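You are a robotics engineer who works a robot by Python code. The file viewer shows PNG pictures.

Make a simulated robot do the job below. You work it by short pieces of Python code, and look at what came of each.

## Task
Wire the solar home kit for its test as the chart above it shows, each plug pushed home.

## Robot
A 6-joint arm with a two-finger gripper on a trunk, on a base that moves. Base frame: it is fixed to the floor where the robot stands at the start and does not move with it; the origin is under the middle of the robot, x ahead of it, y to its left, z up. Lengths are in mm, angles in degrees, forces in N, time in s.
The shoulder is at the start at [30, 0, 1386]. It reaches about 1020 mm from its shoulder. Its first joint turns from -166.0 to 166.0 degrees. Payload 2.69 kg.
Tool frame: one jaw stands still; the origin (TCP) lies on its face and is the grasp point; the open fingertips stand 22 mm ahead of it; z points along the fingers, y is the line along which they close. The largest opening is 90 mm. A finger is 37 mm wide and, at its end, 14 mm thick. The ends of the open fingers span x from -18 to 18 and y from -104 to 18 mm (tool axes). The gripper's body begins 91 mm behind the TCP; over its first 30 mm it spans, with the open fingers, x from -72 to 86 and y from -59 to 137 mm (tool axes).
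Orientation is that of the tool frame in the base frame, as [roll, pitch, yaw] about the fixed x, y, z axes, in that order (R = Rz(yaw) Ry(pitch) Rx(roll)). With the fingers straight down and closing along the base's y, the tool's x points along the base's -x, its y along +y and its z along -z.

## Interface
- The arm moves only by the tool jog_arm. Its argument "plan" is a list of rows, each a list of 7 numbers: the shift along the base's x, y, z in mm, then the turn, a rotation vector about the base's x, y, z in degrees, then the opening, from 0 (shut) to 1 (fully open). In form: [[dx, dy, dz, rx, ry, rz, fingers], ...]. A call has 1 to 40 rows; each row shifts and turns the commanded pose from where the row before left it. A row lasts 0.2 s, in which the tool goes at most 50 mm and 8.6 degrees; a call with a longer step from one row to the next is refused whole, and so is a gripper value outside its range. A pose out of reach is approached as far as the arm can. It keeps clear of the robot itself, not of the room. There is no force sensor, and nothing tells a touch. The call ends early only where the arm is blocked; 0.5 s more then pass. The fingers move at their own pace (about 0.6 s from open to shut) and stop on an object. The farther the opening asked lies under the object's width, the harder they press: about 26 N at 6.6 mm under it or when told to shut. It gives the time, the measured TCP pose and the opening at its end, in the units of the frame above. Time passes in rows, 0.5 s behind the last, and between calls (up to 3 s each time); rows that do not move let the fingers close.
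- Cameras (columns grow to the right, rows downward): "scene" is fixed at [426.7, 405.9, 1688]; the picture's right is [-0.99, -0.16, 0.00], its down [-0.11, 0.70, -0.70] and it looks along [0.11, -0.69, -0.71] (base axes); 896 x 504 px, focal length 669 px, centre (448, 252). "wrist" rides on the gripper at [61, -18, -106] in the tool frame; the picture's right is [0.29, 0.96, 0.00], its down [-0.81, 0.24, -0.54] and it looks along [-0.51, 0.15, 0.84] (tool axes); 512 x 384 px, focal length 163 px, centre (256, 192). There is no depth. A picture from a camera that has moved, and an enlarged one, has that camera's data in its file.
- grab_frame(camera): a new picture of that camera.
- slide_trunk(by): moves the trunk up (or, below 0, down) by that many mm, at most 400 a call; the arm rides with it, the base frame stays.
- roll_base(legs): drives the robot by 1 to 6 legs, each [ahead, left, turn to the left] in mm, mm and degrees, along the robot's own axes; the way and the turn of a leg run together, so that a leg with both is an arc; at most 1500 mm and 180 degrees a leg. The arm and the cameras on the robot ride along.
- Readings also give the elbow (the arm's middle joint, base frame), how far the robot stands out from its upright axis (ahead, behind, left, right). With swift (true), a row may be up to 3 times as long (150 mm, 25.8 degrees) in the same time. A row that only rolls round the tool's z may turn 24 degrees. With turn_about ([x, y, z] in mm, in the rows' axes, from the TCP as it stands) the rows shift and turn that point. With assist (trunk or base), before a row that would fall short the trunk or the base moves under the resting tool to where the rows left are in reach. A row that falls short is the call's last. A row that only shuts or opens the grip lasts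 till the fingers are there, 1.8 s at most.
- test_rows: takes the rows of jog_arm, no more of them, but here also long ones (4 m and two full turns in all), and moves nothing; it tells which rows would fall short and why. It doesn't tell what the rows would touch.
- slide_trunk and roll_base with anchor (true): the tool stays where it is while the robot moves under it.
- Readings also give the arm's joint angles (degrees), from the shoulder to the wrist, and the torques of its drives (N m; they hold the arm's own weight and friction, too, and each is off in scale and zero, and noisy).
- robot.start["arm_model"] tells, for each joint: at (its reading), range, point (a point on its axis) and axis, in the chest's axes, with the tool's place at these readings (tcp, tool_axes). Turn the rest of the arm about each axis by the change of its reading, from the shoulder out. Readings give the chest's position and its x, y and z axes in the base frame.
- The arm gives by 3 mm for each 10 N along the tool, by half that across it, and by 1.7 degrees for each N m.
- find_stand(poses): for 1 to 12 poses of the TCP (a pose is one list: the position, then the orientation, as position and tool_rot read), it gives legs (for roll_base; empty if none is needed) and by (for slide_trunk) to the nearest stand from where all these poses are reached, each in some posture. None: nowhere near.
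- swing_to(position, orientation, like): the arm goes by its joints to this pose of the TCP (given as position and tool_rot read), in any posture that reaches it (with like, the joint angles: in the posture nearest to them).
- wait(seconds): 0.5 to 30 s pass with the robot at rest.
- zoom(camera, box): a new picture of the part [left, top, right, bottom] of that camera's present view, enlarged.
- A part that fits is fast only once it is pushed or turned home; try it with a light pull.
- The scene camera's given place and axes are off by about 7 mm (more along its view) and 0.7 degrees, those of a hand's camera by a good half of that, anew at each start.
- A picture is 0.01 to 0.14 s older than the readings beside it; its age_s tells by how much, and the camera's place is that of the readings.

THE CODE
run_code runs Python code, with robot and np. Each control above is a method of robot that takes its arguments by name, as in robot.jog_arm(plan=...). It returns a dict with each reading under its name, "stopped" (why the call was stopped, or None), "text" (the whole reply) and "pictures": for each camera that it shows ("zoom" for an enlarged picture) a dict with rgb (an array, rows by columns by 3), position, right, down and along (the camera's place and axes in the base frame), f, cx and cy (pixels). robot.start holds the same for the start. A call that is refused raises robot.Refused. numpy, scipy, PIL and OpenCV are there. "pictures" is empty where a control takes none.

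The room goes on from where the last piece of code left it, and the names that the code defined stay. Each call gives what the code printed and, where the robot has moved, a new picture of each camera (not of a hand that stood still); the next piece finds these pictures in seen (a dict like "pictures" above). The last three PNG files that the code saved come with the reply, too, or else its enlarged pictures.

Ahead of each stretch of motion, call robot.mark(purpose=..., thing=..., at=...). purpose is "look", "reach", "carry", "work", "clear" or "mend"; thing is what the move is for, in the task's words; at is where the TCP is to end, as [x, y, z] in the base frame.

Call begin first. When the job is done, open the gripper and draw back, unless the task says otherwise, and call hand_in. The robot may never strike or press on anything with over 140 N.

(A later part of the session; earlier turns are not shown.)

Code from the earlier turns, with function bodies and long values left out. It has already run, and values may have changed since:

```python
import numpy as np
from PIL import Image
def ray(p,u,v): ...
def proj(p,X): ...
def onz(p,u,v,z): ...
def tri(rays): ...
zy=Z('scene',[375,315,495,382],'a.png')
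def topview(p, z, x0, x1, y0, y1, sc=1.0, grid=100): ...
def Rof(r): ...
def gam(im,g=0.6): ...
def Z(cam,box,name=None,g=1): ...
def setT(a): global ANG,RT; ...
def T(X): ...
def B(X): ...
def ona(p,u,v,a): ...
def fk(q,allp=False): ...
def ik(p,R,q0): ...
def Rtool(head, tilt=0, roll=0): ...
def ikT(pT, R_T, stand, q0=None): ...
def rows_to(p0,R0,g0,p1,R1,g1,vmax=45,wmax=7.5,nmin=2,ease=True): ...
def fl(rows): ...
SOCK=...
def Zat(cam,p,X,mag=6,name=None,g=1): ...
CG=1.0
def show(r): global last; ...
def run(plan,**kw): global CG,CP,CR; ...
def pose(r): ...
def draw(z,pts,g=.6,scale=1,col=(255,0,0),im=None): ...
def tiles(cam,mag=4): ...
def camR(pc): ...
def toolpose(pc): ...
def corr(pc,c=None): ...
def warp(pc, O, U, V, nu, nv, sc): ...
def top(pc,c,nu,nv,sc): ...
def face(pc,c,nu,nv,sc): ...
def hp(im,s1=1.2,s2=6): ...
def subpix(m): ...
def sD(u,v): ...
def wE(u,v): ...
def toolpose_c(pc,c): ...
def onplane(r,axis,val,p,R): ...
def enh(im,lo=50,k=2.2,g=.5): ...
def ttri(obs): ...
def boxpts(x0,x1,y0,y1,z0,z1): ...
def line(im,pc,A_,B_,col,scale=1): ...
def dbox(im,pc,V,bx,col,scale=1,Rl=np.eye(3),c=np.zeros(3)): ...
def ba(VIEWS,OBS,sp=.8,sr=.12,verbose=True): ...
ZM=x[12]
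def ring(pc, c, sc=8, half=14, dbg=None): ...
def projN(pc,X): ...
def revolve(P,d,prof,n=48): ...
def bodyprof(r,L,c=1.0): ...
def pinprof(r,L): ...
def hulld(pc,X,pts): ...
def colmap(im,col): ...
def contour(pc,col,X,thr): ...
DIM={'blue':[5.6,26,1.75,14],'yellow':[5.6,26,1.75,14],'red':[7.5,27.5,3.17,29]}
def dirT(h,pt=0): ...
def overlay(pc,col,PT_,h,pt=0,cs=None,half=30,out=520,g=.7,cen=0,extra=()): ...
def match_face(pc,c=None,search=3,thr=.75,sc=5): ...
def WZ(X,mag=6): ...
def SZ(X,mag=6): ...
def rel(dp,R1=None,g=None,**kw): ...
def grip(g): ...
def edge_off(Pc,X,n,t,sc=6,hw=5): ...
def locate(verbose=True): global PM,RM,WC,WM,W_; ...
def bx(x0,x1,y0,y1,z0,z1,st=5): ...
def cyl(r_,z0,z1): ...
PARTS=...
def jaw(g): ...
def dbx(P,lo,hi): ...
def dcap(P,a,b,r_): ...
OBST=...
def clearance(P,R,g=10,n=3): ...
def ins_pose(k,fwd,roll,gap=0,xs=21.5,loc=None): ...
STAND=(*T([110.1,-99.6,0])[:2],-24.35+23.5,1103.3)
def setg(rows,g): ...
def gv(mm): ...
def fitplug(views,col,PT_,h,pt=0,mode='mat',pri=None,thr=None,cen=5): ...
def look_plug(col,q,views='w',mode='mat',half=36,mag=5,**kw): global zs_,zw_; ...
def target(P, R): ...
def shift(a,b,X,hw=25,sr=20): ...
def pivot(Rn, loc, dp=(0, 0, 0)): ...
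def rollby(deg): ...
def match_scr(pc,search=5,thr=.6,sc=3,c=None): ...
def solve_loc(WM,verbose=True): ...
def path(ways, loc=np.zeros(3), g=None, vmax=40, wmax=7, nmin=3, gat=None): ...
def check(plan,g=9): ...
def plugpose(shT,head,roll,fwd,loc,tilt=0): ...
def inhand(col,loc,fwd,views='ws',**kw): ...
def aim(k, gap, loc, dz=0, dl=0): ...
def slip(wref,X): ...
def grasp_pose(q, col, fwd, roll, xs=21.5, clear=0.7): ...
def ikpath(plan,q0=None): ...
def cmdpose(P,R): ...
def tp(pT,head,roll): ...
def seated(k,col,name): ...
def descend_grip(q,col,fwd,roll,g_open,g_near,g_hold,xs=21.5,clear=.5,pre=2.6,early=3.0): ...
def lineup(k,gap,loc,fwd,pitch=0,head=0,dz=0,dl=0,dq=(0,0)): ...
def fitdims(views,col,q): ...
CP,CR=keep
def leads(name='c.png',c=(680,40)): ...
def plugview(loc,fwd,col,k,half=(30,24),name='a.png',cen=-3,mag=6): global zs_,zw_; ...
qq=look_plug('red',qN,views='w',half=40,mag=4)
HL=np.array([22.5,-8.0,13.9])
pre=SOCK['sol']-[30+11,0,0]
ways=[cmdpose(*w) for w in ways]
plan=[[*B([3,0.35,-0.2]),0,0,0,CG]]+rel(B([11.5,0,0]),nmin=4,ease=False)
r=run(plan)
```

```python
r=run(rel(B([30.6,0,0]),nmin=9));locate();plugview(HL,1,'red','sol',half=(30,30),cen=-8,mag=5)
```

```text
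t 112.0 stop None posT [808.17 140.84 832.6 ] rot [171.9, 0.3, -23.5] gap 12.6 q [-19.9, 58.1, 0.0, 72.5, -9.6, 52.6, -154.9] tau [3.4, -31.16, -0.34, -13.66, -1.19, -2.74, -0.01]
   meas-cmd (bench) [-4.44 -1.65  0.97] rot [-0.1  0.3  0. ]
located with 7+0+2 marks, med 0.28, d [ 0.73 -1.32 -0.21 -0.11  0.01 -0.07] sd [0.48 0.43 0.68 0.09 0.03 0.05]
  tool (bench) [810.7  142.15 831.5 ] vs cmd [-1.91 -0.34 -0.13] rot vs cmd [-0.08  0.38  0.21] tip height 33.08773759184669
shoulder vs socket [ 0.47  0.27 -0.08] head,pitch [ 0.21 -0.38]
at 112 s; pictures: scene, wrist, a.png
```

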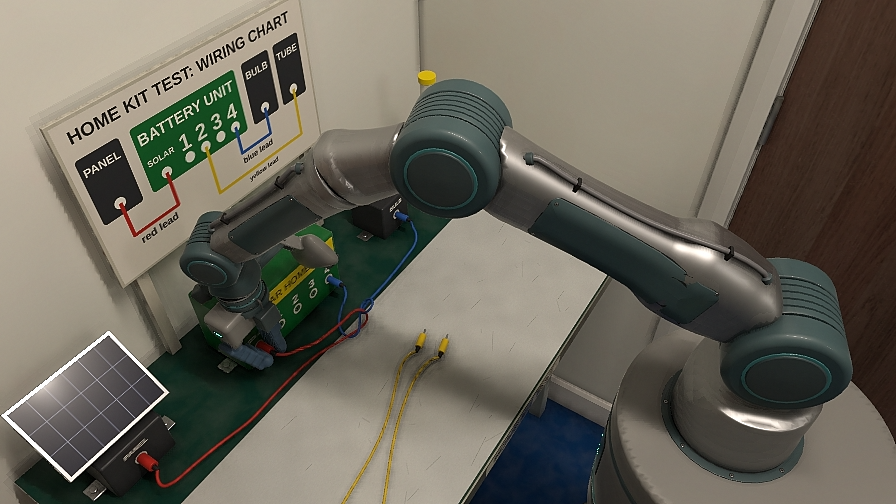

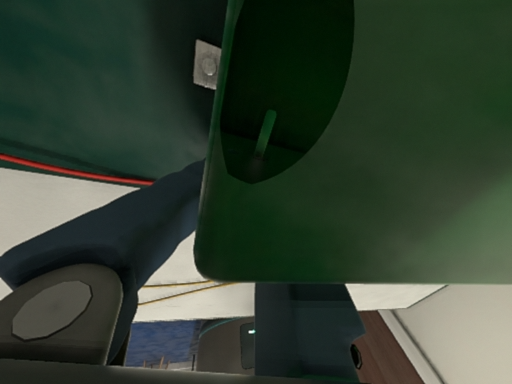

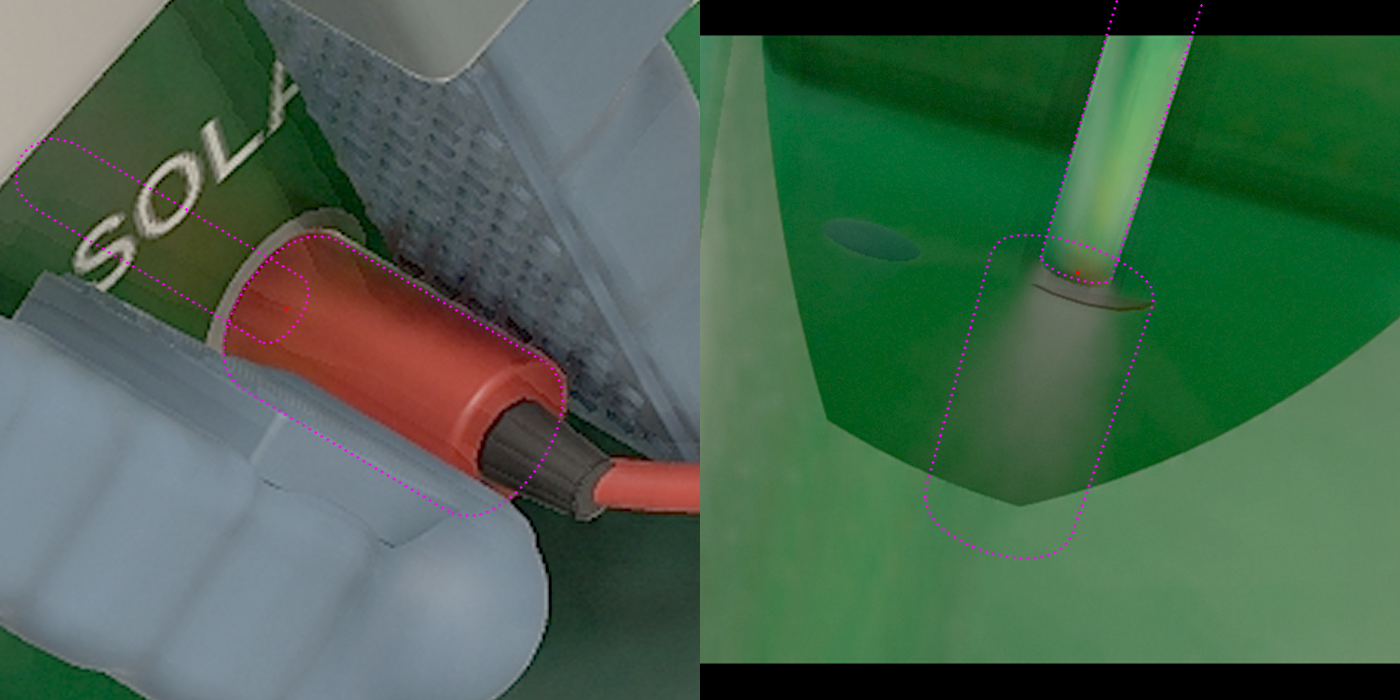

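```python
r=run(rel(B([-7.2,0,0]),nmin=3));locate();plugview(HL,1,'red','sol',half=(30,30),cen=-8,mag=5)
DIM['yellow']=[5.75,26,1.75,14]
zs_=SZ(B((618,-25,ZM+6)))
yL,c1_=fitplug([zs_],'yellow',[*T(onz(corr(zy),360,153,ZM+5.75))],-73,cen=12);yR,c2_=fitplug([zs_],'yellow',[*T(onz(corr(zy),527,193,ZM+5.75))],-73,cen=12);print(yL,yR)
Image.fromarray(np.hstack([overlay(zs_,'yellow',q_[:3],q_[3],0,c_[0],half=40,out=600,cen=-12) for q_,c_ in((yL,c1_),(yR,c2_))])).save('b.png')
P,R,_=grasp_pose(yL,'yellow',True,24);print('yL fwd',ikT(T(P),RT.T@R,STAND,[0,45,0,110,0,40,-90]),clearance(P,R))
P,R,_=grasp_pose(yR,'yellow',False,24)
for da,z in [(0,1103),(0,1000),(0,945),(-60,1103),(-100,1103),(-60,1000)]:
    st=(STAND[0]+da,STAND[1],STAND[2],z)
    print(da,z,ikT(T(P),RT.T@R,st,[0,45,0,110,60,15,0])[0].round(),ikT(T(P-R[:,2]*40),RT.T@R,st,[0,45,0,110,60,15,0])[0].round())
for ro in (30,33,36):
    P,R=ins_pose('tube',1,ro,loc=np.array([22,-6.5,15.6]));print(ro,clearance(P,R,9,5),ikT(T(P),RT.T@R,STAND)[0].round())
```

```text
t 112.9 stop None posT [808.03 140.67 832.1 ] rot [172.0, -0.3, -23.4] gap 12.6 q [-20.0, 57.3, 0.0, 74.0, -9.9, 51.2, -154.5] tau [1.09, -28.77, -0.3, -6.48, -0.08, 1.51, -0.06]
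   meas-cmd (bench) [ 2.61 -1.82  0.47] rot [ 0.  -0.3  0.1]
located with 8+0+2 marks, med 0.32, d [ 1.65 -2.35 -0.94 -0.17  0.   -0.13] sd [0.41 0.39 0.6  0.09 0.03 0.05]
  tool (bench) [810.49 141.99 831.07] vs cmd [ 5.07 -0.5  -0.56] rot vs cmd [ 0.06 -0.1   0.2 ] tip height 32.64881994658879
shoulder vs socket [ 0.38  0.14 -0.32] head,pitch [0.2 0.1]
[640.87 -31.87 782.38 -73.52   0.  ] [603.37 -43.   782.38 -73.57   0.  ]
yL fwd (array([ -7.08,  51.84,   0.  ,  98.87,  -5.03,  53.08, -96.41]), np.float64(9.991793909457536e-13)) [(87.4, 'cam', 'battery'), (88.6, 'housing', 'battery'), (91.3, 'j6', 'battery')]
0 1103 [ -0.  40.   0. 139. 162.  23. -89.] [  1.  33.   0. 143. 158.  20. -86.]
0 1000 [  0.  22.   0. 141. 130.   9. -56.] [  1.  15.   0. 143.  93.   7. -19.]
0 945 [  0.  13.   0. 140.  60.   8.  14.] [  1.   6.   0. 141.  36.  13.  38.]
-60 1103 [ -0.  42.   0. 130. 153.  16. -80.] [  1.  35.   0. 133. 147.  14. -74.]
-100 1103 [ -0.  44.   0. 123. 143.  12. -69.] [  0.  37.   0. 126. 133.  10. -60.]
-60 1000 [ -0.  26.   0. 131.  93.   7. -19.] [  1.  20.   0. 133.  61.   8.  13.]
30 [(3.9, 'fixed', 'tubebox'), (3.9, 'jaw', 'tubebox'), (27.9, 'fixed', 'tube'), (32.3, 'cam', 'tube'), (32.4, 'jaw', 'bulbbox')] [  19.   62.    0.   70.  -41.   45. -170.]
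33 [(3.9, 'fixed', 'tubebox'), (3.9, 'jaw', 'tubebox'), (27.9, 'fixed', 'tube'), (28.2, 'jaw', 'bulbbox'), (29.8, 'pod', 'tube')] [  18.   62.    0.   71.  -46.   45. -166.]
36 [(3.9, 'fixed', 'tubebox'), (3.9, 'jaw', 'tubebox'), (23.5, 'cam', 'bulb'), (25.0, 'jaw', 'bulbbox'), (27.2, 'housing', 'bulbbox')] [  17.   62.    0.   72.  -51.   46. -161.]
at 113 s; pictures: scene, wrist, a.png, b.png
```

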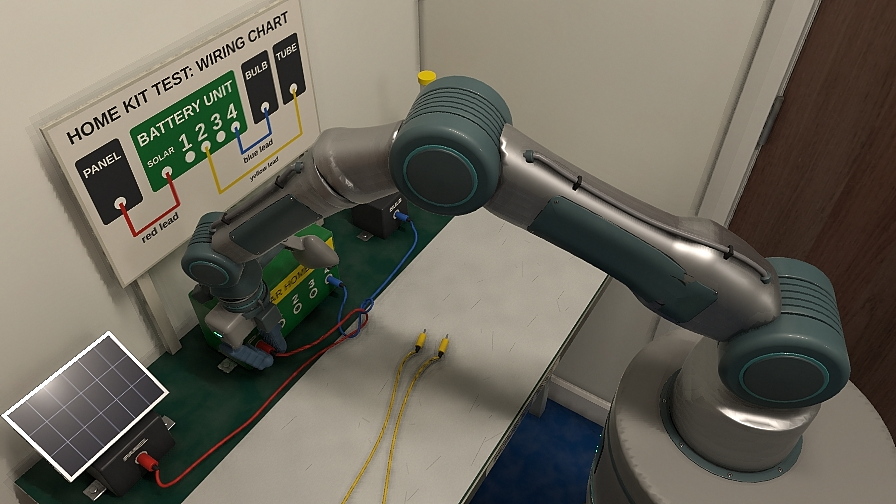

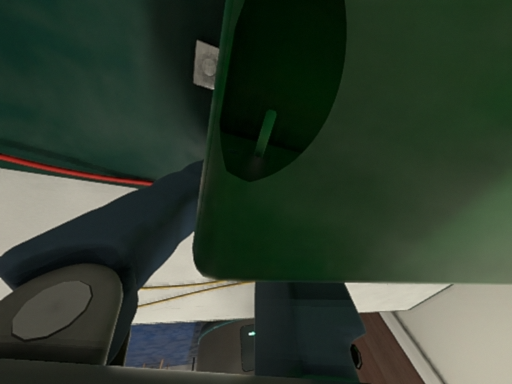

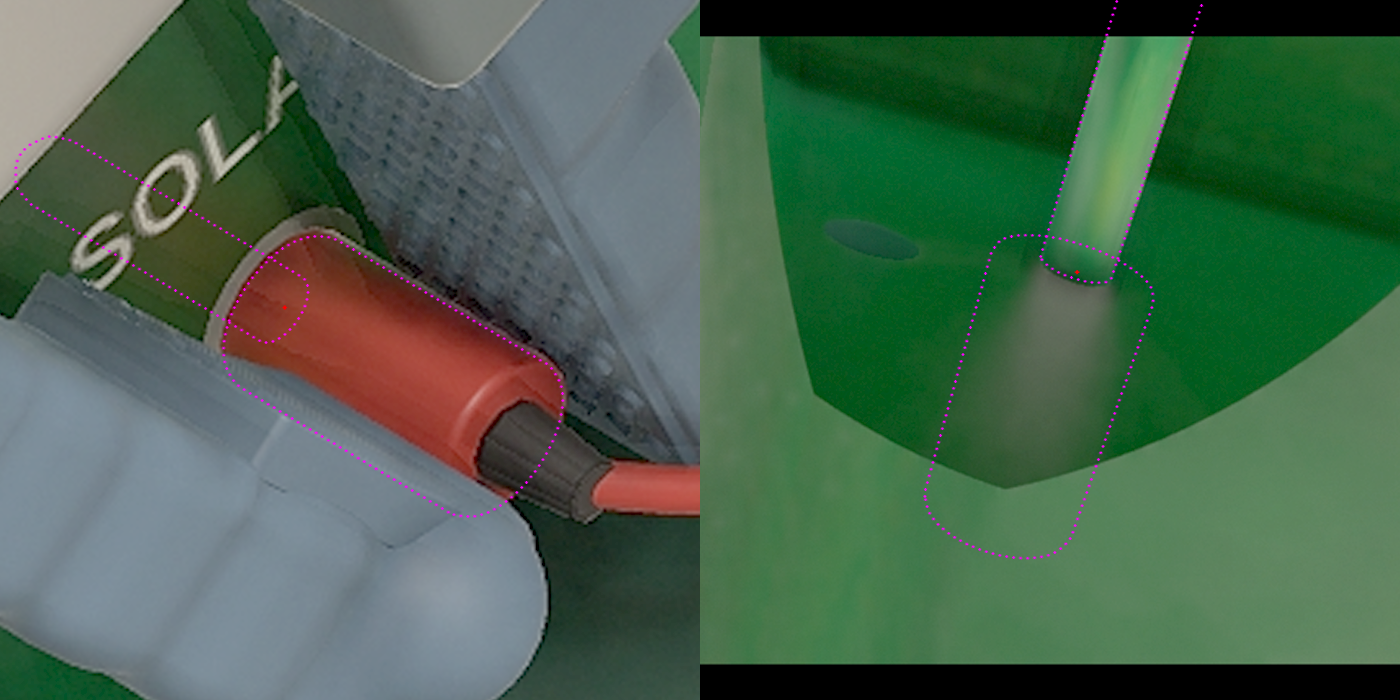

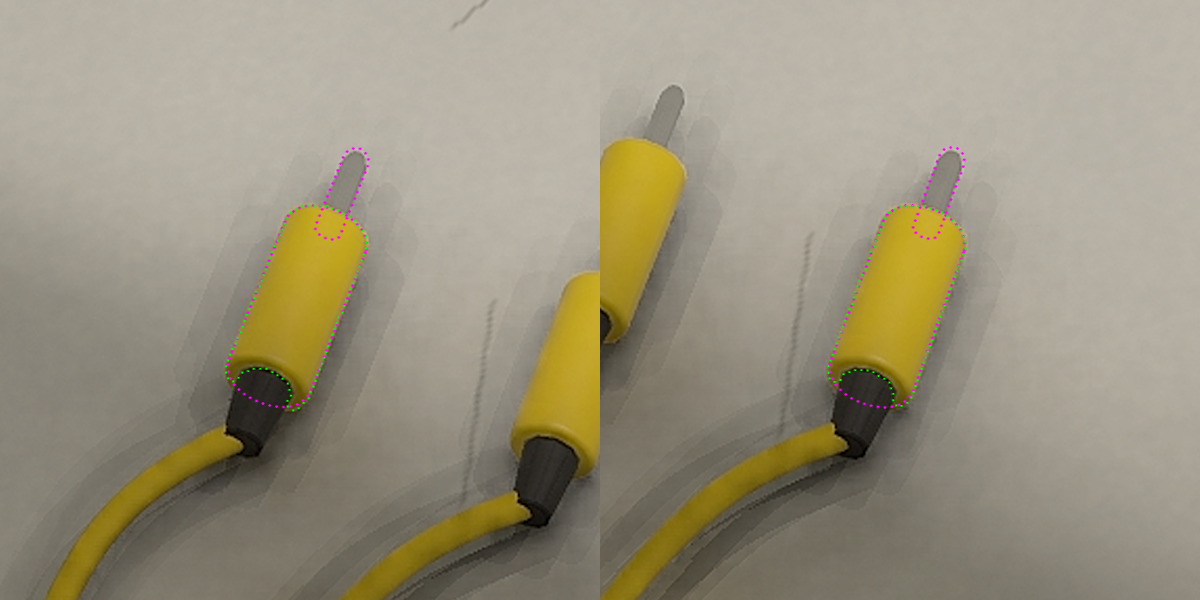

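```python
w1=(CP-CR[:,2]*26+CR[:,1]*1.5+B([-3,0,0]),CR)
robot.mark(purpose='clear',thing='red lead plug in the SOLAR socket',at=[float(v) for v in w1[0]])
r=run(grip(gv(18.5))+path([w1],g=gv(18.5),vmax=25))
Pg,Rg,loc=grasp_pose(yL,'yellow',True,24,xs=22);OFF=np.array([1.6,0.2,-0.1])
ways=[tp([750,135,880],-6,10),cmdpose(Pg-Rg[:,2]*45+B([0,18,0]),RT@Rtool(-66,0,22)),cmdpose(Pg-Rg[:,2]*19,Rg)]
plan=path(ways,g=gv(13.5),gat=4,vmax=34,wmax=7.5);check(plan,18);o=ikpath(plan)
robot.mark(purpose='reach',thing='yellow lead plug',at=[float(v) for v in Pg])
r=run(plan);locate()
qq=look_plug('yellow',yL,views='w',half=32,mag=5)
seated('sol','red','b.png');leads()
```

```text
t 114.7 stop None posT [801.9  144.98 857.5 ] rot [171.7, 0.2, -23.5] gap 18.2 q [-20.5, 54.8, 0.0, 74.7, -9.8, 53.5, -154.5] tau [1.83, -29.56, -0.62, -10.03, -0.16, 0.0, -0.14]
   meas-cmd (bench) [-0.52  0.36 -0.09] rot [-0.3  0.2  0. ]
13 rows; clearance [19.9, 33.7, 50.8, 56.8, 54.9, 53.9, 54.2, 56.7, 62.6, 72.1, 81.1, 82.3, 83.0] (19.9, 'jaw', 'battery')
every row is in reach
min [ -22.   46.   76.  -11.   51. -154.    0.] max [ -7.  54.  98.  -5.  56. -97.   0.] step [2. 3. 5. 1. 1. 7. 0.] end [ -7.  50.  98.  -5.  55. -97.   0.]
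t 117.7 stop None posT [639.06  -9.68 819.3 ] rot [155.7, -0.1, -97.1] gap 12.8 q [-7.3, 49.6, 0.0, 98.8, -5.1, 55.3, -96.0] tau [1.0, -26.44, -0.21, -6.11, -0.25, 0.48, -0.12]
   meas-cmd (bench) [-0.93 -0.77  2.68] rot [-0.18  0.26 -0.08]
located with 13+0+1 marks, med 0.44, d [-0.98  0.32 -2.08 -0.02 -0.   -0.03] sd [0.15 0.21 0.08 0.05 0.04 0.02]
  tool (bench) [642.11  -9.74 817.37] vs cmd [ 2.11 -0.83  0.76] rot vs cmd [-0.13 -0.07 -0.09] tip height 20.635890277700128
plug [640.62 -31.02 782.39 -72.55  -0.01] in tool [19.91 -7.44 35.03] [ 1.   -0.02 -0.01]
at 118 s; pictures: scene, wrist, a.png, b.png, c.png
```

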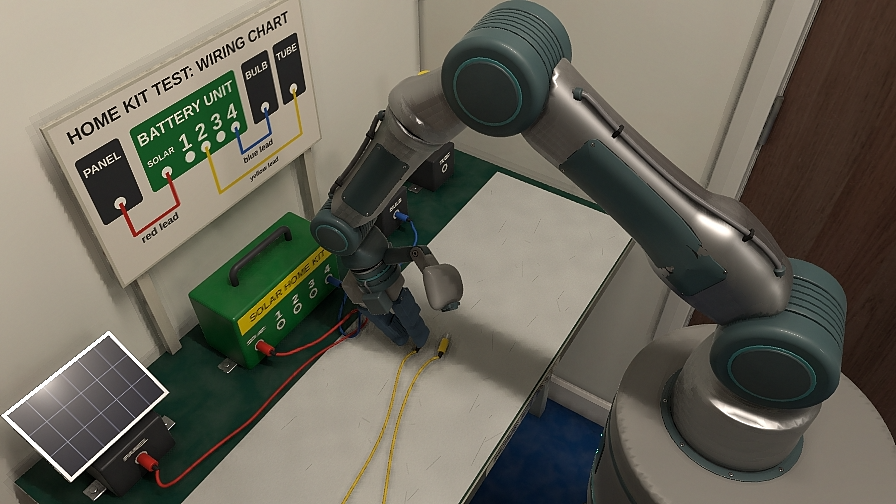

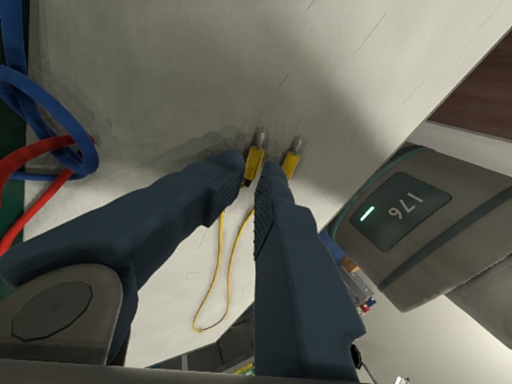

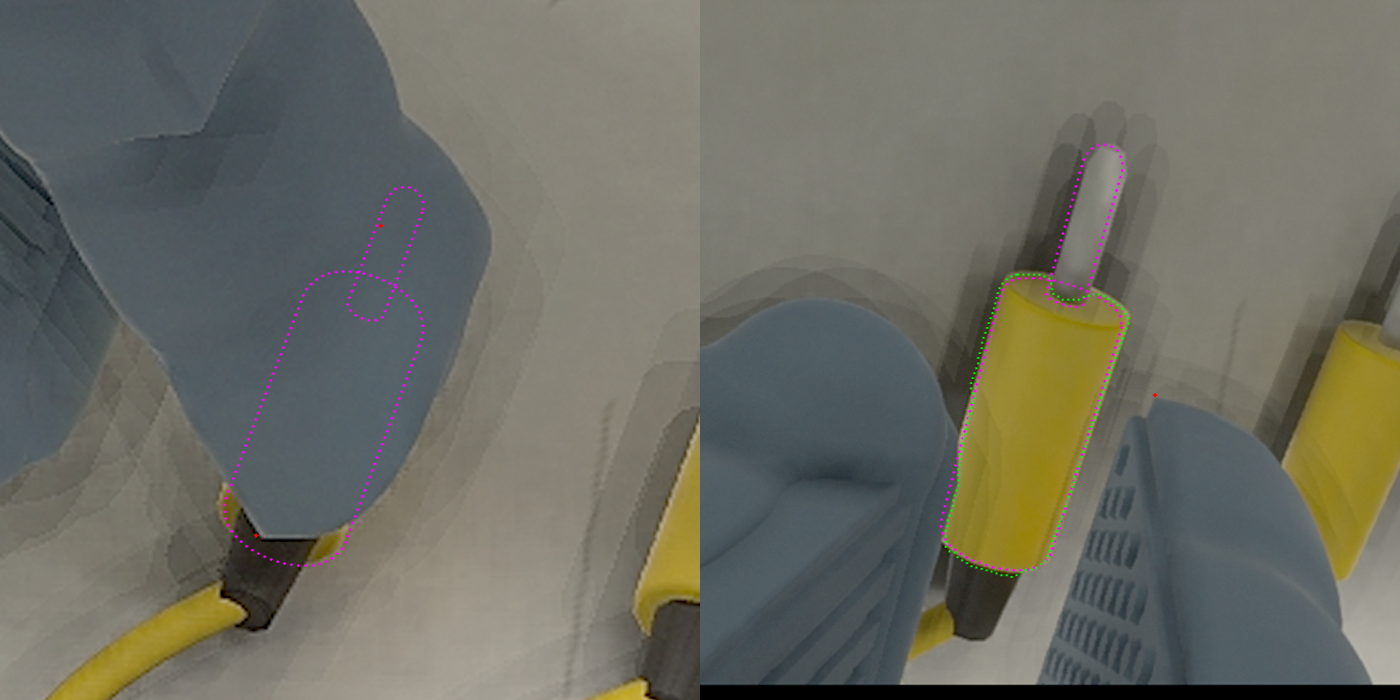

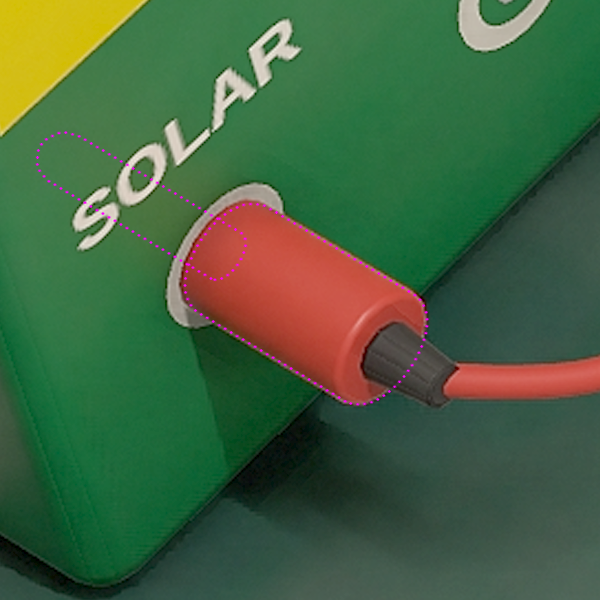

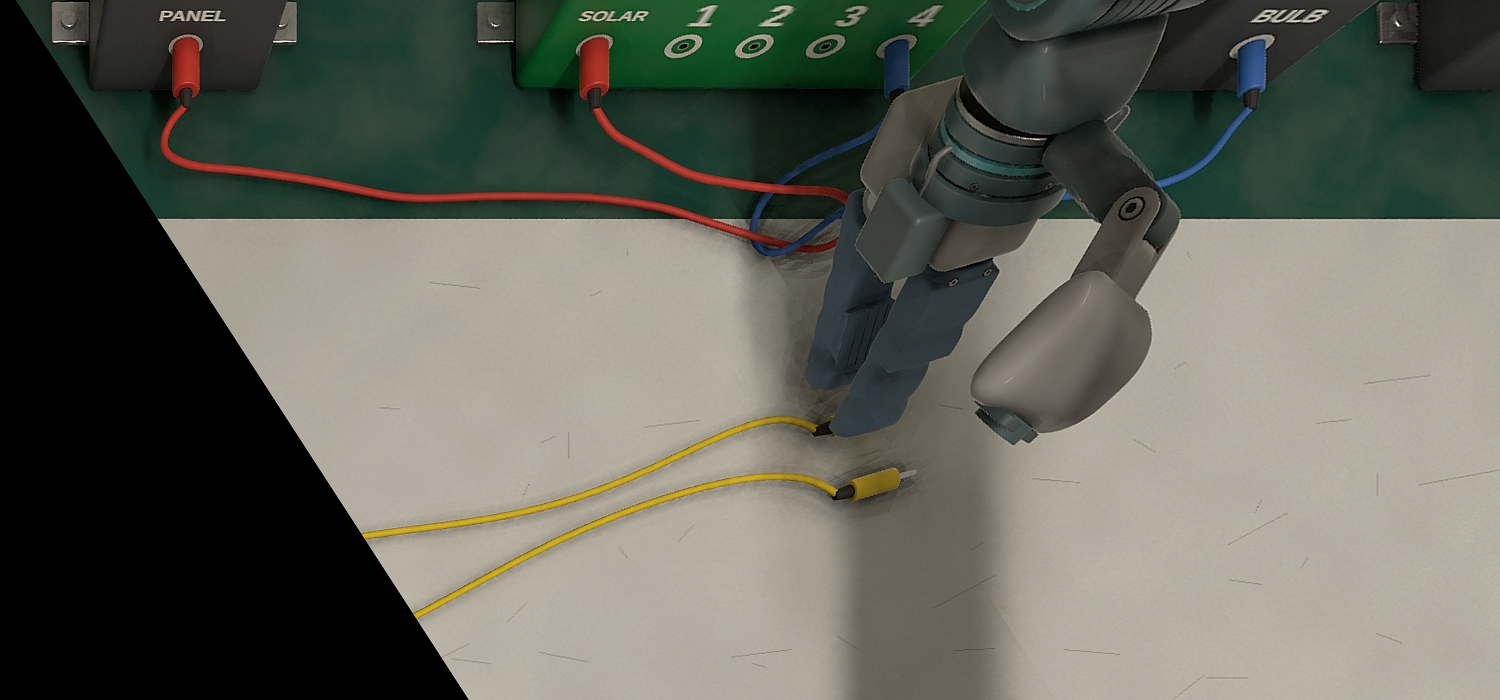

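```python
print(qq, yL, yR, T(CP), CG, OFF, STAND)
print('HL',HL)
locate()
q_=look_plug('yellow',qq,'w')
```

```text
[640.62 -31.02 782.39 -72.55  -0.01] [640.87 -31.87 782.38 -73.52   0.  ] [603.37 -43.   782.38 -73.57   0.  ] [639.99  -8.91 816.62] 0.146448087431694 [ 1.6  0.2 -0.1] (np.float64(140.68372145475666), np.float64(-47.43691092008875), -0.8500000000000014, 1103.3)
HL [22.5 -8.  13.9]
located with 12+0+0 marks, med 0.28, d [-1.06  0.42 -2.04 -0.01  0.01 -0.03] sd [0.16 0.25 0.08 0.06 0.04 0.02]
  tool (bench) [642.1   -9.65 817.36] vs cmd [ 2.11 -0.74  0.75] rot vs cmd [-0.14 -0.07 -0.07] tip height 20.628548047950176
plug [640.68 -30.94 782.39 -72.47  -0.01] in tool [19.93 -7.49 35.01] [ 1.   -0.02 -0.01]
at 118 s; pictures: a.png
```

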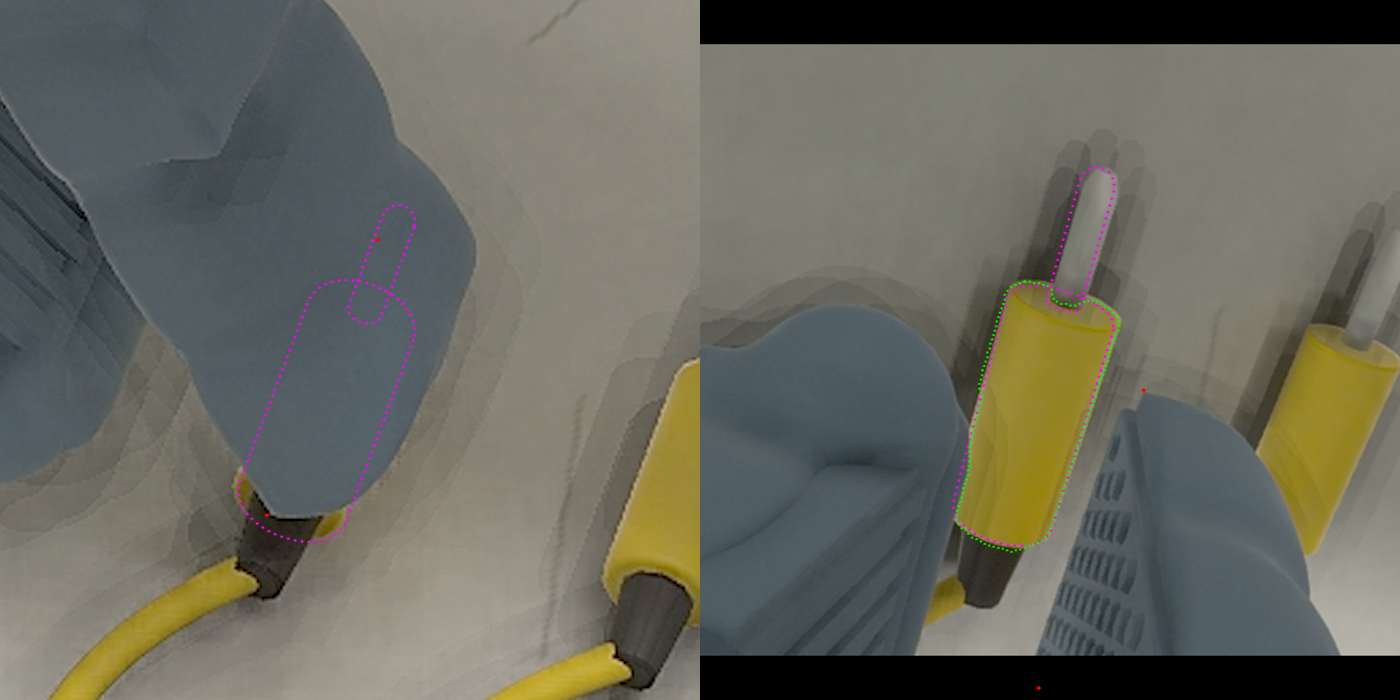

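```python
qq=np.array([640.68,-31.3,782.39,-73.1,0])
plan=descend_grip(qq,'yellow',True,24,13.5,9.2,5.8,xs=22)
print(np.round(plan,2))
r=run(plan)
locate()
HL=np.array([22.1,-6.45,15.6])
plugview(HL,True,'yellow','tube')
```

```text
[[-1.64  0.63 -3.94  0.04  0.    0.13  0.15]
 [-3.05  1.18 -7.32  0.07  0.01  0.24  0.15]
 [-1.64  0.63 -3.94  0.04  0.    0.13  0.15]
 [-0.4   0.05 -0.9   0.    0.    0.    0.1 ]
 [-0.93  0.11 -2.1   0.    0.    0.    0.1 ]
 [ 0.    0.   -1.56  0.    0.    0.    0.1 ]
 [ 0.    0.   -1.04  0.    0.    0.    0.1 ]
 [ 0.    0.    0.    0.    0.    0.    0.1 ]
 [ 0.    0.    0.    0.    0.    0.    0.1 ]
 [ 0.    0.    0.    0.    0.    0.    0.06]]
t 120.6 stop None posT [631.52 -10.89 799.5 ] rot [155.7, 0.0, -96.5] gap 8.1 q [-7.4, 51.1, 0.0, 99.8, -5.4, 52.9, -96.2] tau [2.54, -22.04, -0.91, -5.83, -0.27, -0.35, -0.04]
   meas-cmd (bench) [-0.42 -1.3   3.69] rot [-0.22  0.21  0.03]
located with 13+0+0 marks, med 0.23, d [-0.55  0.34 -0.99 -0.   -0.04 -0.11] sd [0.13 0.18 0.07 0.05 0.04 0.02]
  tool (bench) [634.16 -10.03 799.15] vs cmd [ 2.23 -0.45  3.35] rot vs cmd [-0.07 -0.12  0.03] tip height 2.4132653541515765
shoulder vs socket [-192.35  361.87  -34.32] head,pitch [-73.    -0.05]
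at 121 s; pictures: scene, wrist, a.png
```

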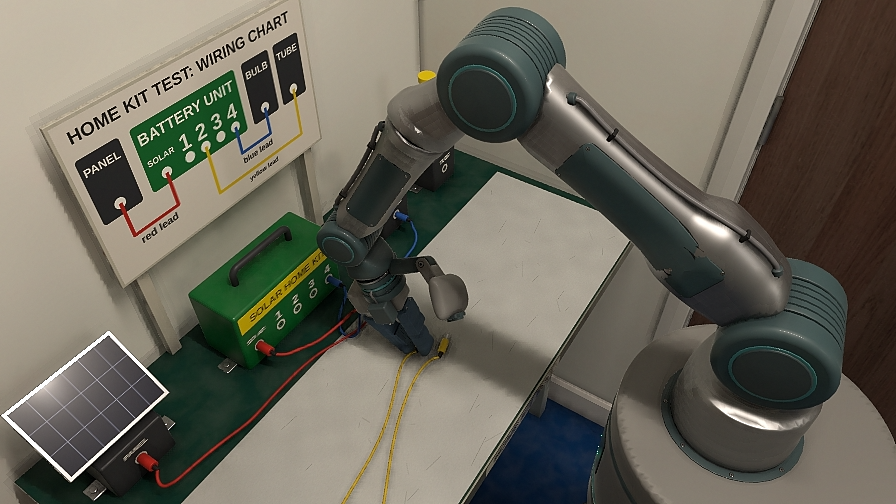

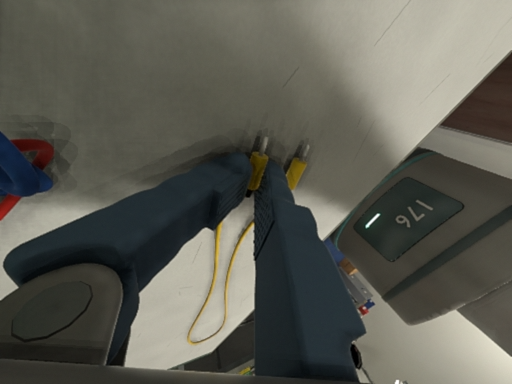

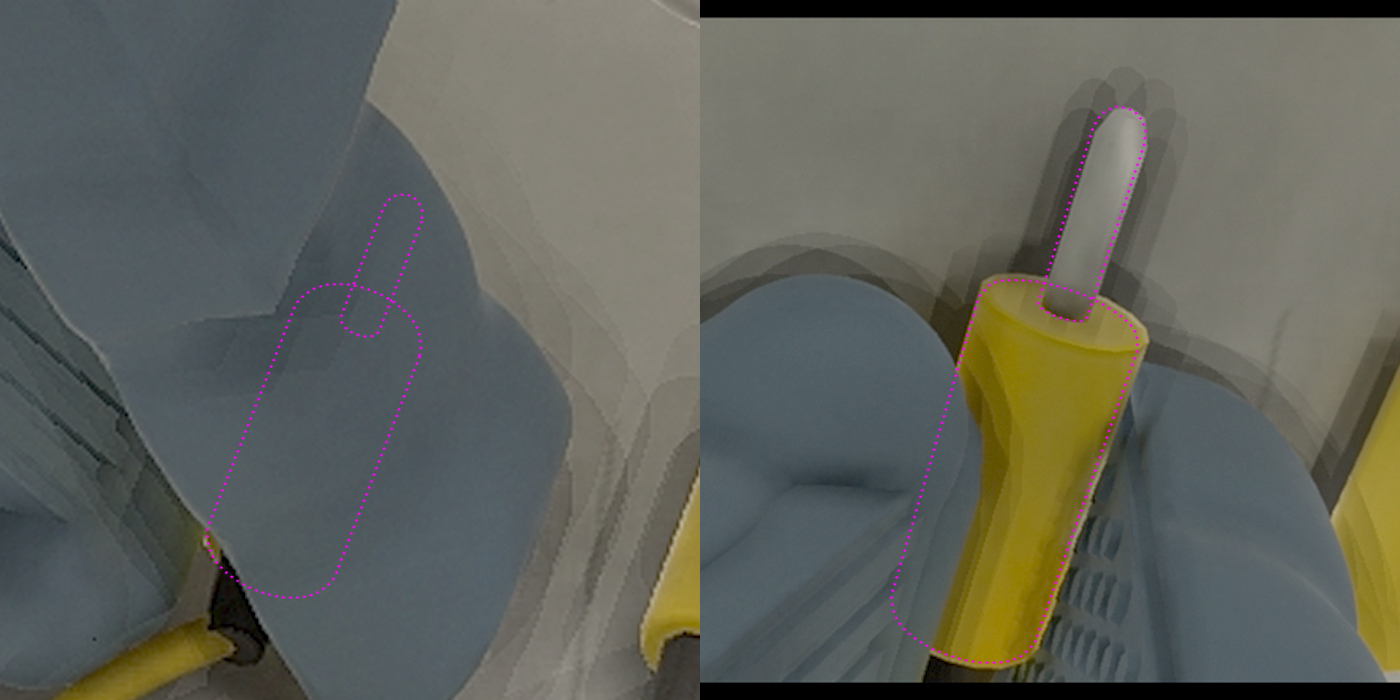

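```python
Pt,Rt=plugpose(SOCK['tube']-[32,0,0],0,35,True,HL)
robot.mark(purpose='carry',thing='yellow plug to the TUBE socket',at=[float(x) for x in Pt])
r=run(rel([0,0,14],nmin=5))
locate()
plugview(HL,True,'yellow','tube')
leads()
```

```text
t 121.9 stop None posT [632.48 -10.58 810.8 ] rot [155.8, 0.1, -96.5] gap 8.1 q [-7.4, 49.7, 0.0, 100.3, -5.3, 53.7, -96.4] tau [1.43, -26.08, -0.09, -5.99, -0.14, 0.6, -0.15]
   meas-cmd (bench) [ 0.54 -0.99  0.99] rot [-0.1   0.15  0.03]
located with 11+0+0 marks, med 0.15, d [-0.43  0.08 -2.35  0.05 -0.02 -0.03] sd [0.15 0.22 0.08 0.06 0.04 0.02]
  tool (bench) [634.25  -9.87 810.22] vs cmd [ 2.31 -0.28  0.41] rot vs cmd [-0.1  -0.1   0.09] tip height 13.478082883518823
shoulder vs socket [-192.24  362.04  -23.25] head,pitch [-72.94  -0.02]
at 122 s; pictures: scene, wrist, a.png, c.png
```

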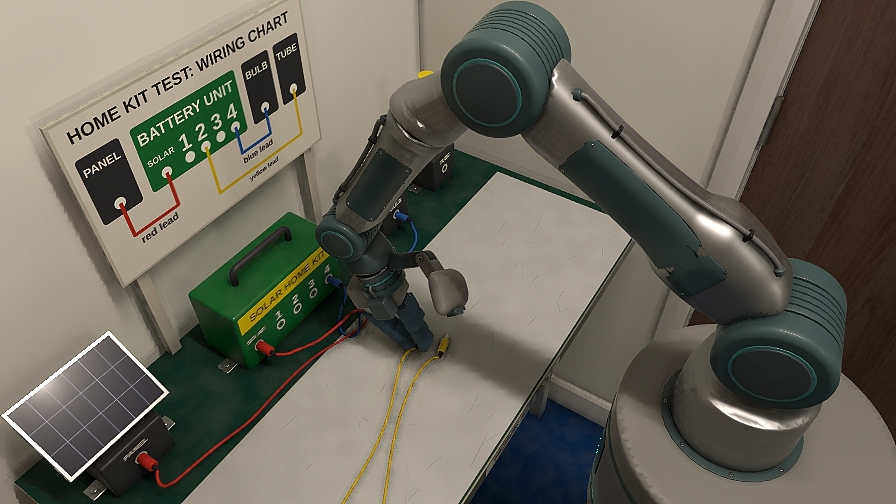

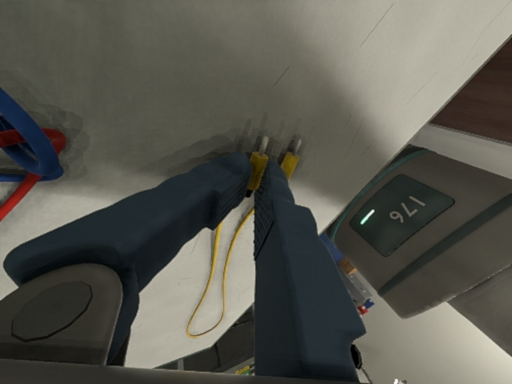

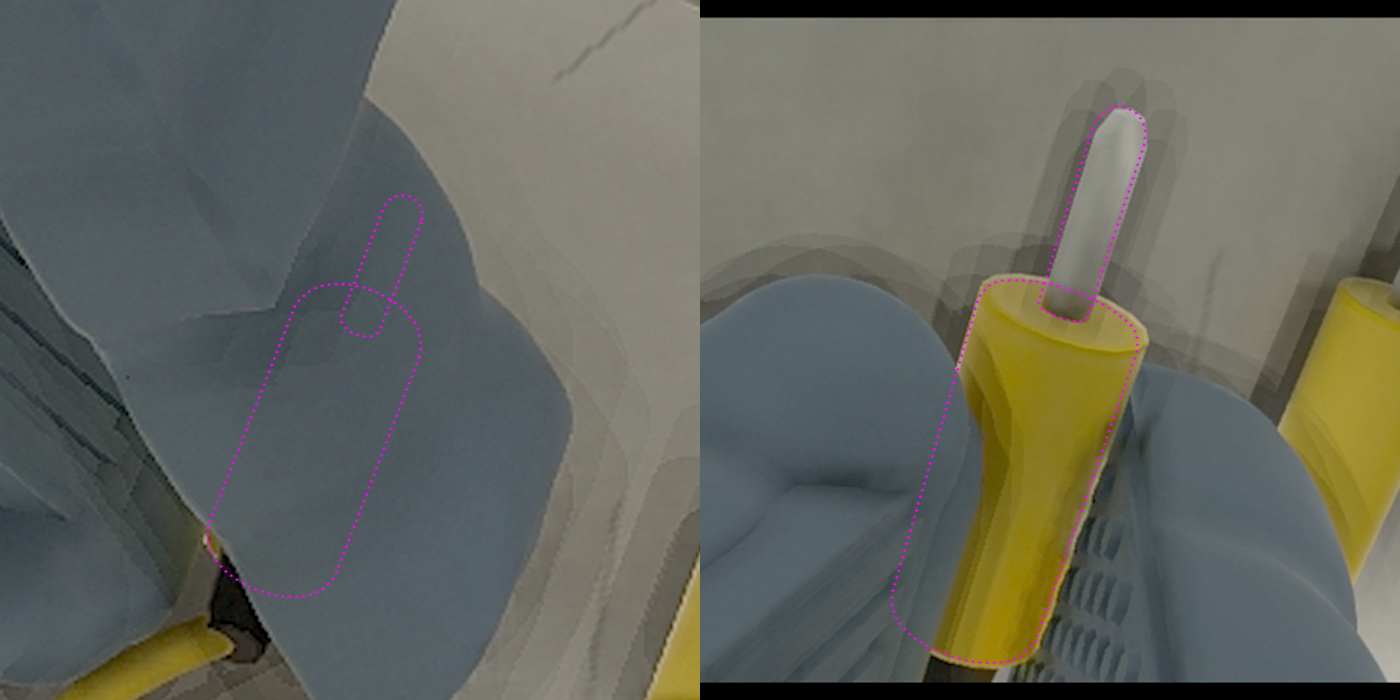

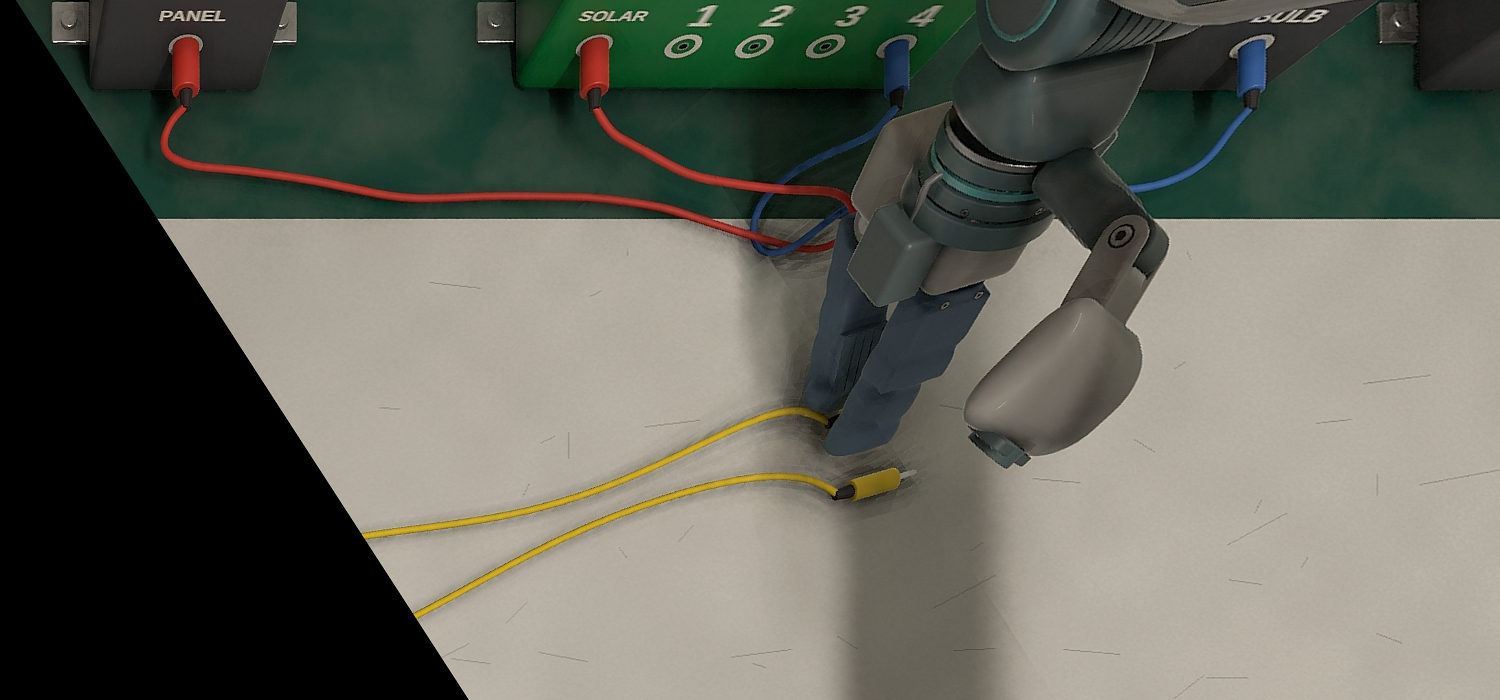

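```python
ws=[cmdpose(*plugpose(p_,h_,ro_,True,HL)) for p_,h_,ro_ in [([652,-75,826],-63,26),([700,-265,832],-20,32),([748,-383,821],-1,35),(SOCK['tube']-[32,0,0],0,35)]]
plan=path(ws,HL,vmax=38,wmax=6.5)
check(plan);o=ikpath(plan)
print(clearance(*plugpose(SOCK['tube']+[3,0,0],0,35,True,HL),9,5))
```

```text
16 rows; clearance [88.2, 87.5, 86.5, 85.5, 86.4, 90.5, 84.3, 74.8, 63.6, 52.8, 42.6, 39.5, 44.9, 40.9, 29.7, 26.7] (26.7, 'cam', 'bulb')
every row is in reach
min [  -7.   47.   80.  -59.   40. -158.    0.] max [ 19.  58. 100.  -6.  58. -98.   0.] step [3. 3. 6. 5. 3. 5. 0.] end [  18.   58.   80.  -53.   42. -158.    0.]
[(1.0, 'fixed', 'tubebox'), (1.0, 'jaw', 'tubebox'), (25.0, 'fixed', 'tube'), (25.2, 'jaw', 'bulbbox'), (25.7, 'cam', 'bulb')]
at 122 s; pictures: scene, wrist
```

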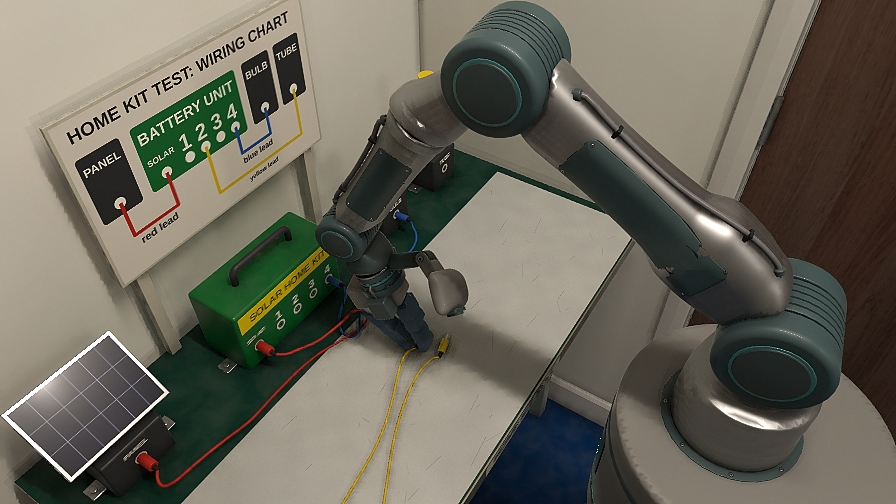

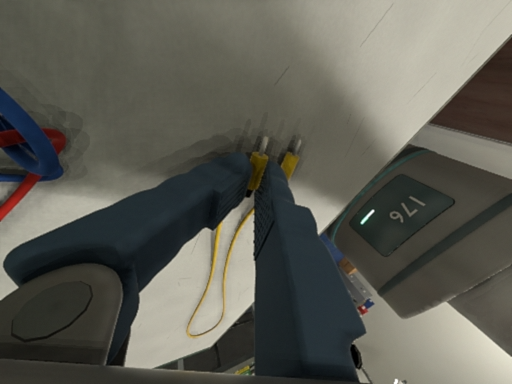

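```python
print(list(OBST), list(PARTS))
for ro in (24,28,32,35,38):
    P,R=plugpose(SOCK['tube']+[0,0,0],0,ro,True,HL)
    c=[x for x in clearance(P,R,13,60) if x[1] not in('fixed','jaw')][:4]
    print(ro,c)
```

```text
['bulbbox', 'bulb', 'tubebox', 'tube', 'battery', 'handle', 'legs', 'panbox', 'panel', 'chart', 'wall'] ['housing', 'block', 'ring', 'bulge', 'j6', 'cam', 'pod', 'bracket', 'fixed']
24 [(21.5, 'cam', 'tube'), (23.2, 'ring', 'tube'), (29.2, 'housing', 'tube'), (29.3, 'bulge', 'tube')]
28 [(28.8, 'cam', 'tube'), (29.6, 'ring', 'tube'), (32.0, 'housing', 'tube'), (35.8, 'pod', 'tube')]
32 [(30.8, 'pod', 'tube'), (32.7, 'cam', 'bulb'), (33.2, 'housing', 'bulb'), (34.6, 'housing', 'bulbbox')]
35 [(25.6, 'cam', 'bulb'), (28.7, 'pod', 'tube'), (29.1, 'housing', 'bulbbox'), (30.5, 'housing', 'bulb')]
38 [(19.2, 'cam', 'bulb'), (23.4, 'housing', 'bulbbox'), (23.8, 'bulge', 'bulb'), (28.2, 'pod', 'tube')]
at 122 s; pictures: none, as the robot has not moved
```

```python
ws=[cmdpose(*plugpose(p_,h_,ro_,True,HL)) for p_,h_,ro_ in [([652,-75,826],-63,25),([700,-265,832],-20,30),([748,-383,821],-1,32),(SOCK['tube']-[30,0,0],0,32)]]
plan=path(ws,HL,vmax=38,wmax=6.5)
check(plan)
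r=run(plan)
locate()
plugview(HL,True,'yellow','tube',half=(36,30),cen=5)
```

```text
16 rows; clearance [88.6, 88.8, 88.6, 87.8, 88.9, 93.6, 85.8, 74.4, 63.4, 53.0, 44.1, 43.3, 50.3, 46.1, 36.0, 33.4] (33.4, 'cam', 'bulb')
every row is in reach
t 126.4 stop None posT [ 777.09 -391.07  834.6 ] rot [148.0, 0.1, -23.6] gap 8.1 q [18.9, 57.3, 0.0, 80.2, -48.7, 41.8, -162.5] tau [1.37, -29.74, -0.66, -8.96, -0.76, 0.05, -0.11]
   meas-cmd (bench) [-1.76 -0.52  1.27] rot [ 0.   0.1 -0.1]
located with 6+0+1 marks, med 0.25, d [ 2.91 -0.61 -0.03 -0.01  0.09  0.01] sd [0.54 0.29 0.5  0.06 0.09 0.09]
  tool (bench) [ 780.97 -391.79  834.28] vs cmd [ 2.11 -1.24  0.95] rot vs cmd [ 0.13  0.25 -0.06] tip height 38.96399897266565
shoulder vs socket [-29.56  -1.42   0.95] head,pitch [-0.06 -0.25]
at 126 s; pictures: scene, wrist, a.png
```

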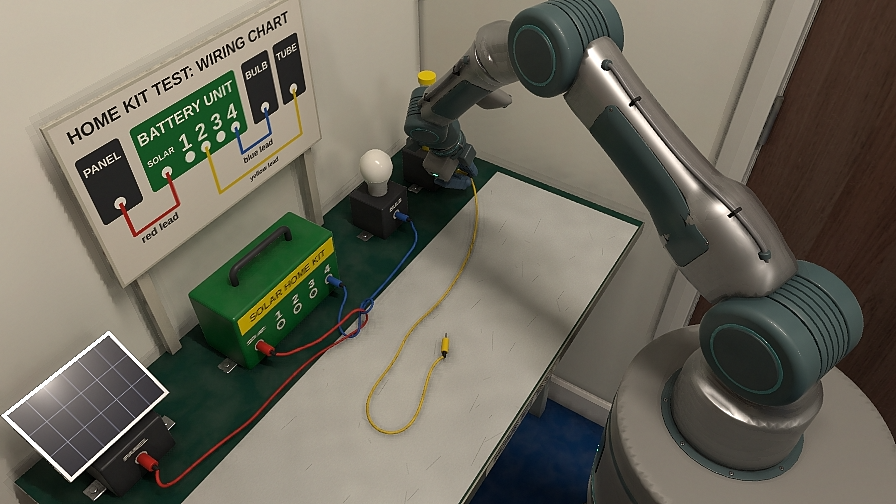

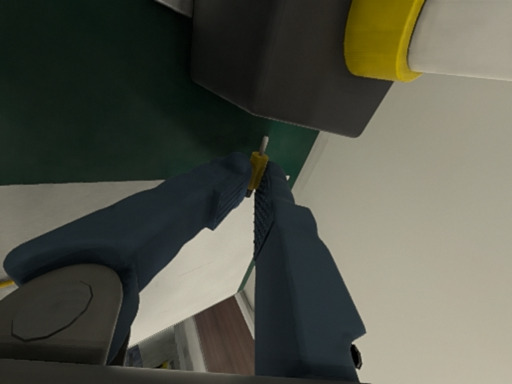

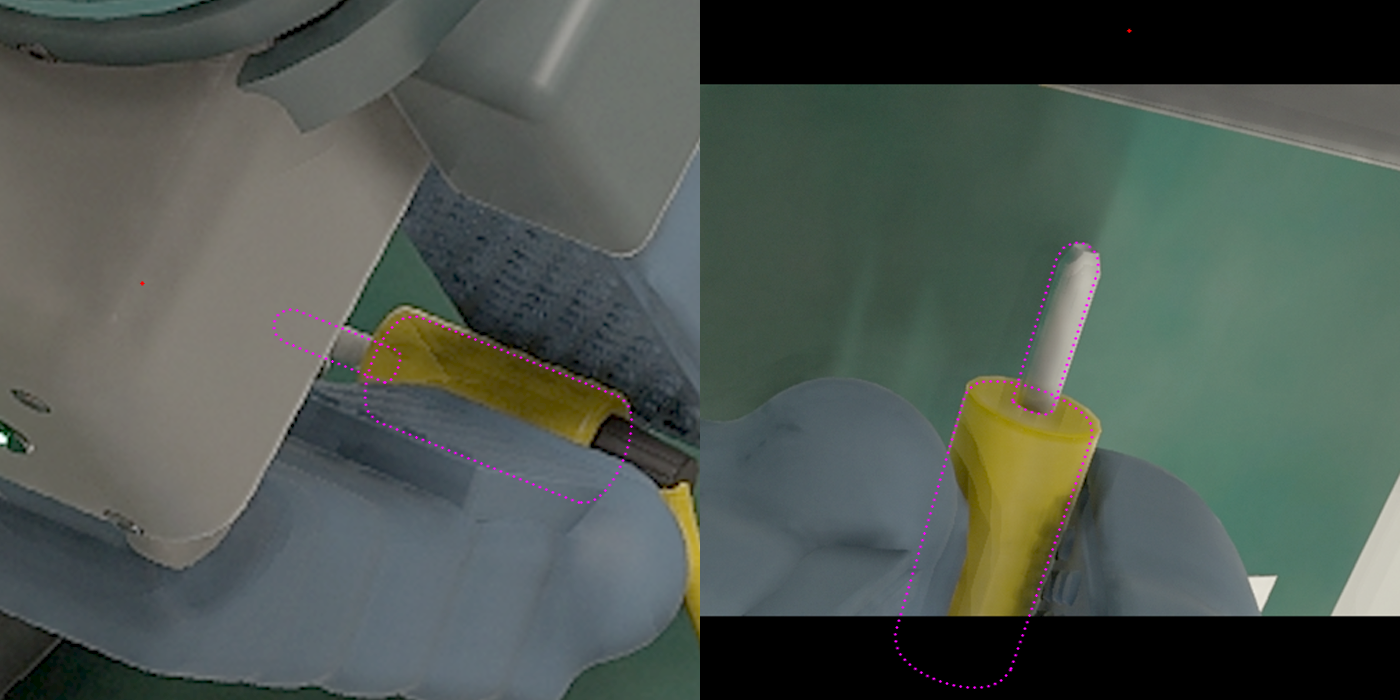

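```python
HL=np.array([22.25,-6.35,15.5])
Pt,Rt=plugpose(SOCK['tube'],0,32,True,HL)
robot.mark(purpose='work',thing='push the yellow plug home in the TUBE socket',at=[float(x) for x in Pt])
P1,R1=lineup('tube',15.8,HL,True)
print(T(P1-CP))
r=run(rows_to(CP,CR,CG,P1,R1,CG,nmin=4))
locate()
plugview(HL,True,'yellow','tube',half=(30,24),cen=3)
```

```text
[13.54  1.43 -1.18]
t 127.6 stop None posT [ 791.64 -390.42  833.7 ] rot [147.9, -0.5, -23.6] gap 8.1 q [18.4, 58.6, 0.0, 77.5, -47.7, 42.5, -163.1] tau [1.72, -29.63, -0.64, -9.39, -0.59, 0.17, -0.17]
   meas-cmd (bench) [-0.76 -1.29  1.55] rot [-0.1  -0.25 -0.16]
located with 6+0+1 marks, med 0.29, d [ 2.12 -1.67  0.63  0.09 -0.04  0.01] sd [0.51 0.3  0.51 0.06 0.09 0.09]
  tool (bench) [ 794.32 -390.25  833.07] vs cmd [ 1.92 -1.13  0.92] rot vs cmd [ 0.02 -0.2  -0.25] tip height 37.77321534237058
shoulder vs socket [-15.87   0.     0.15] head,pitch [-0.19  0.45]
at 128 s; pictures: scene, wrist, a.png
```

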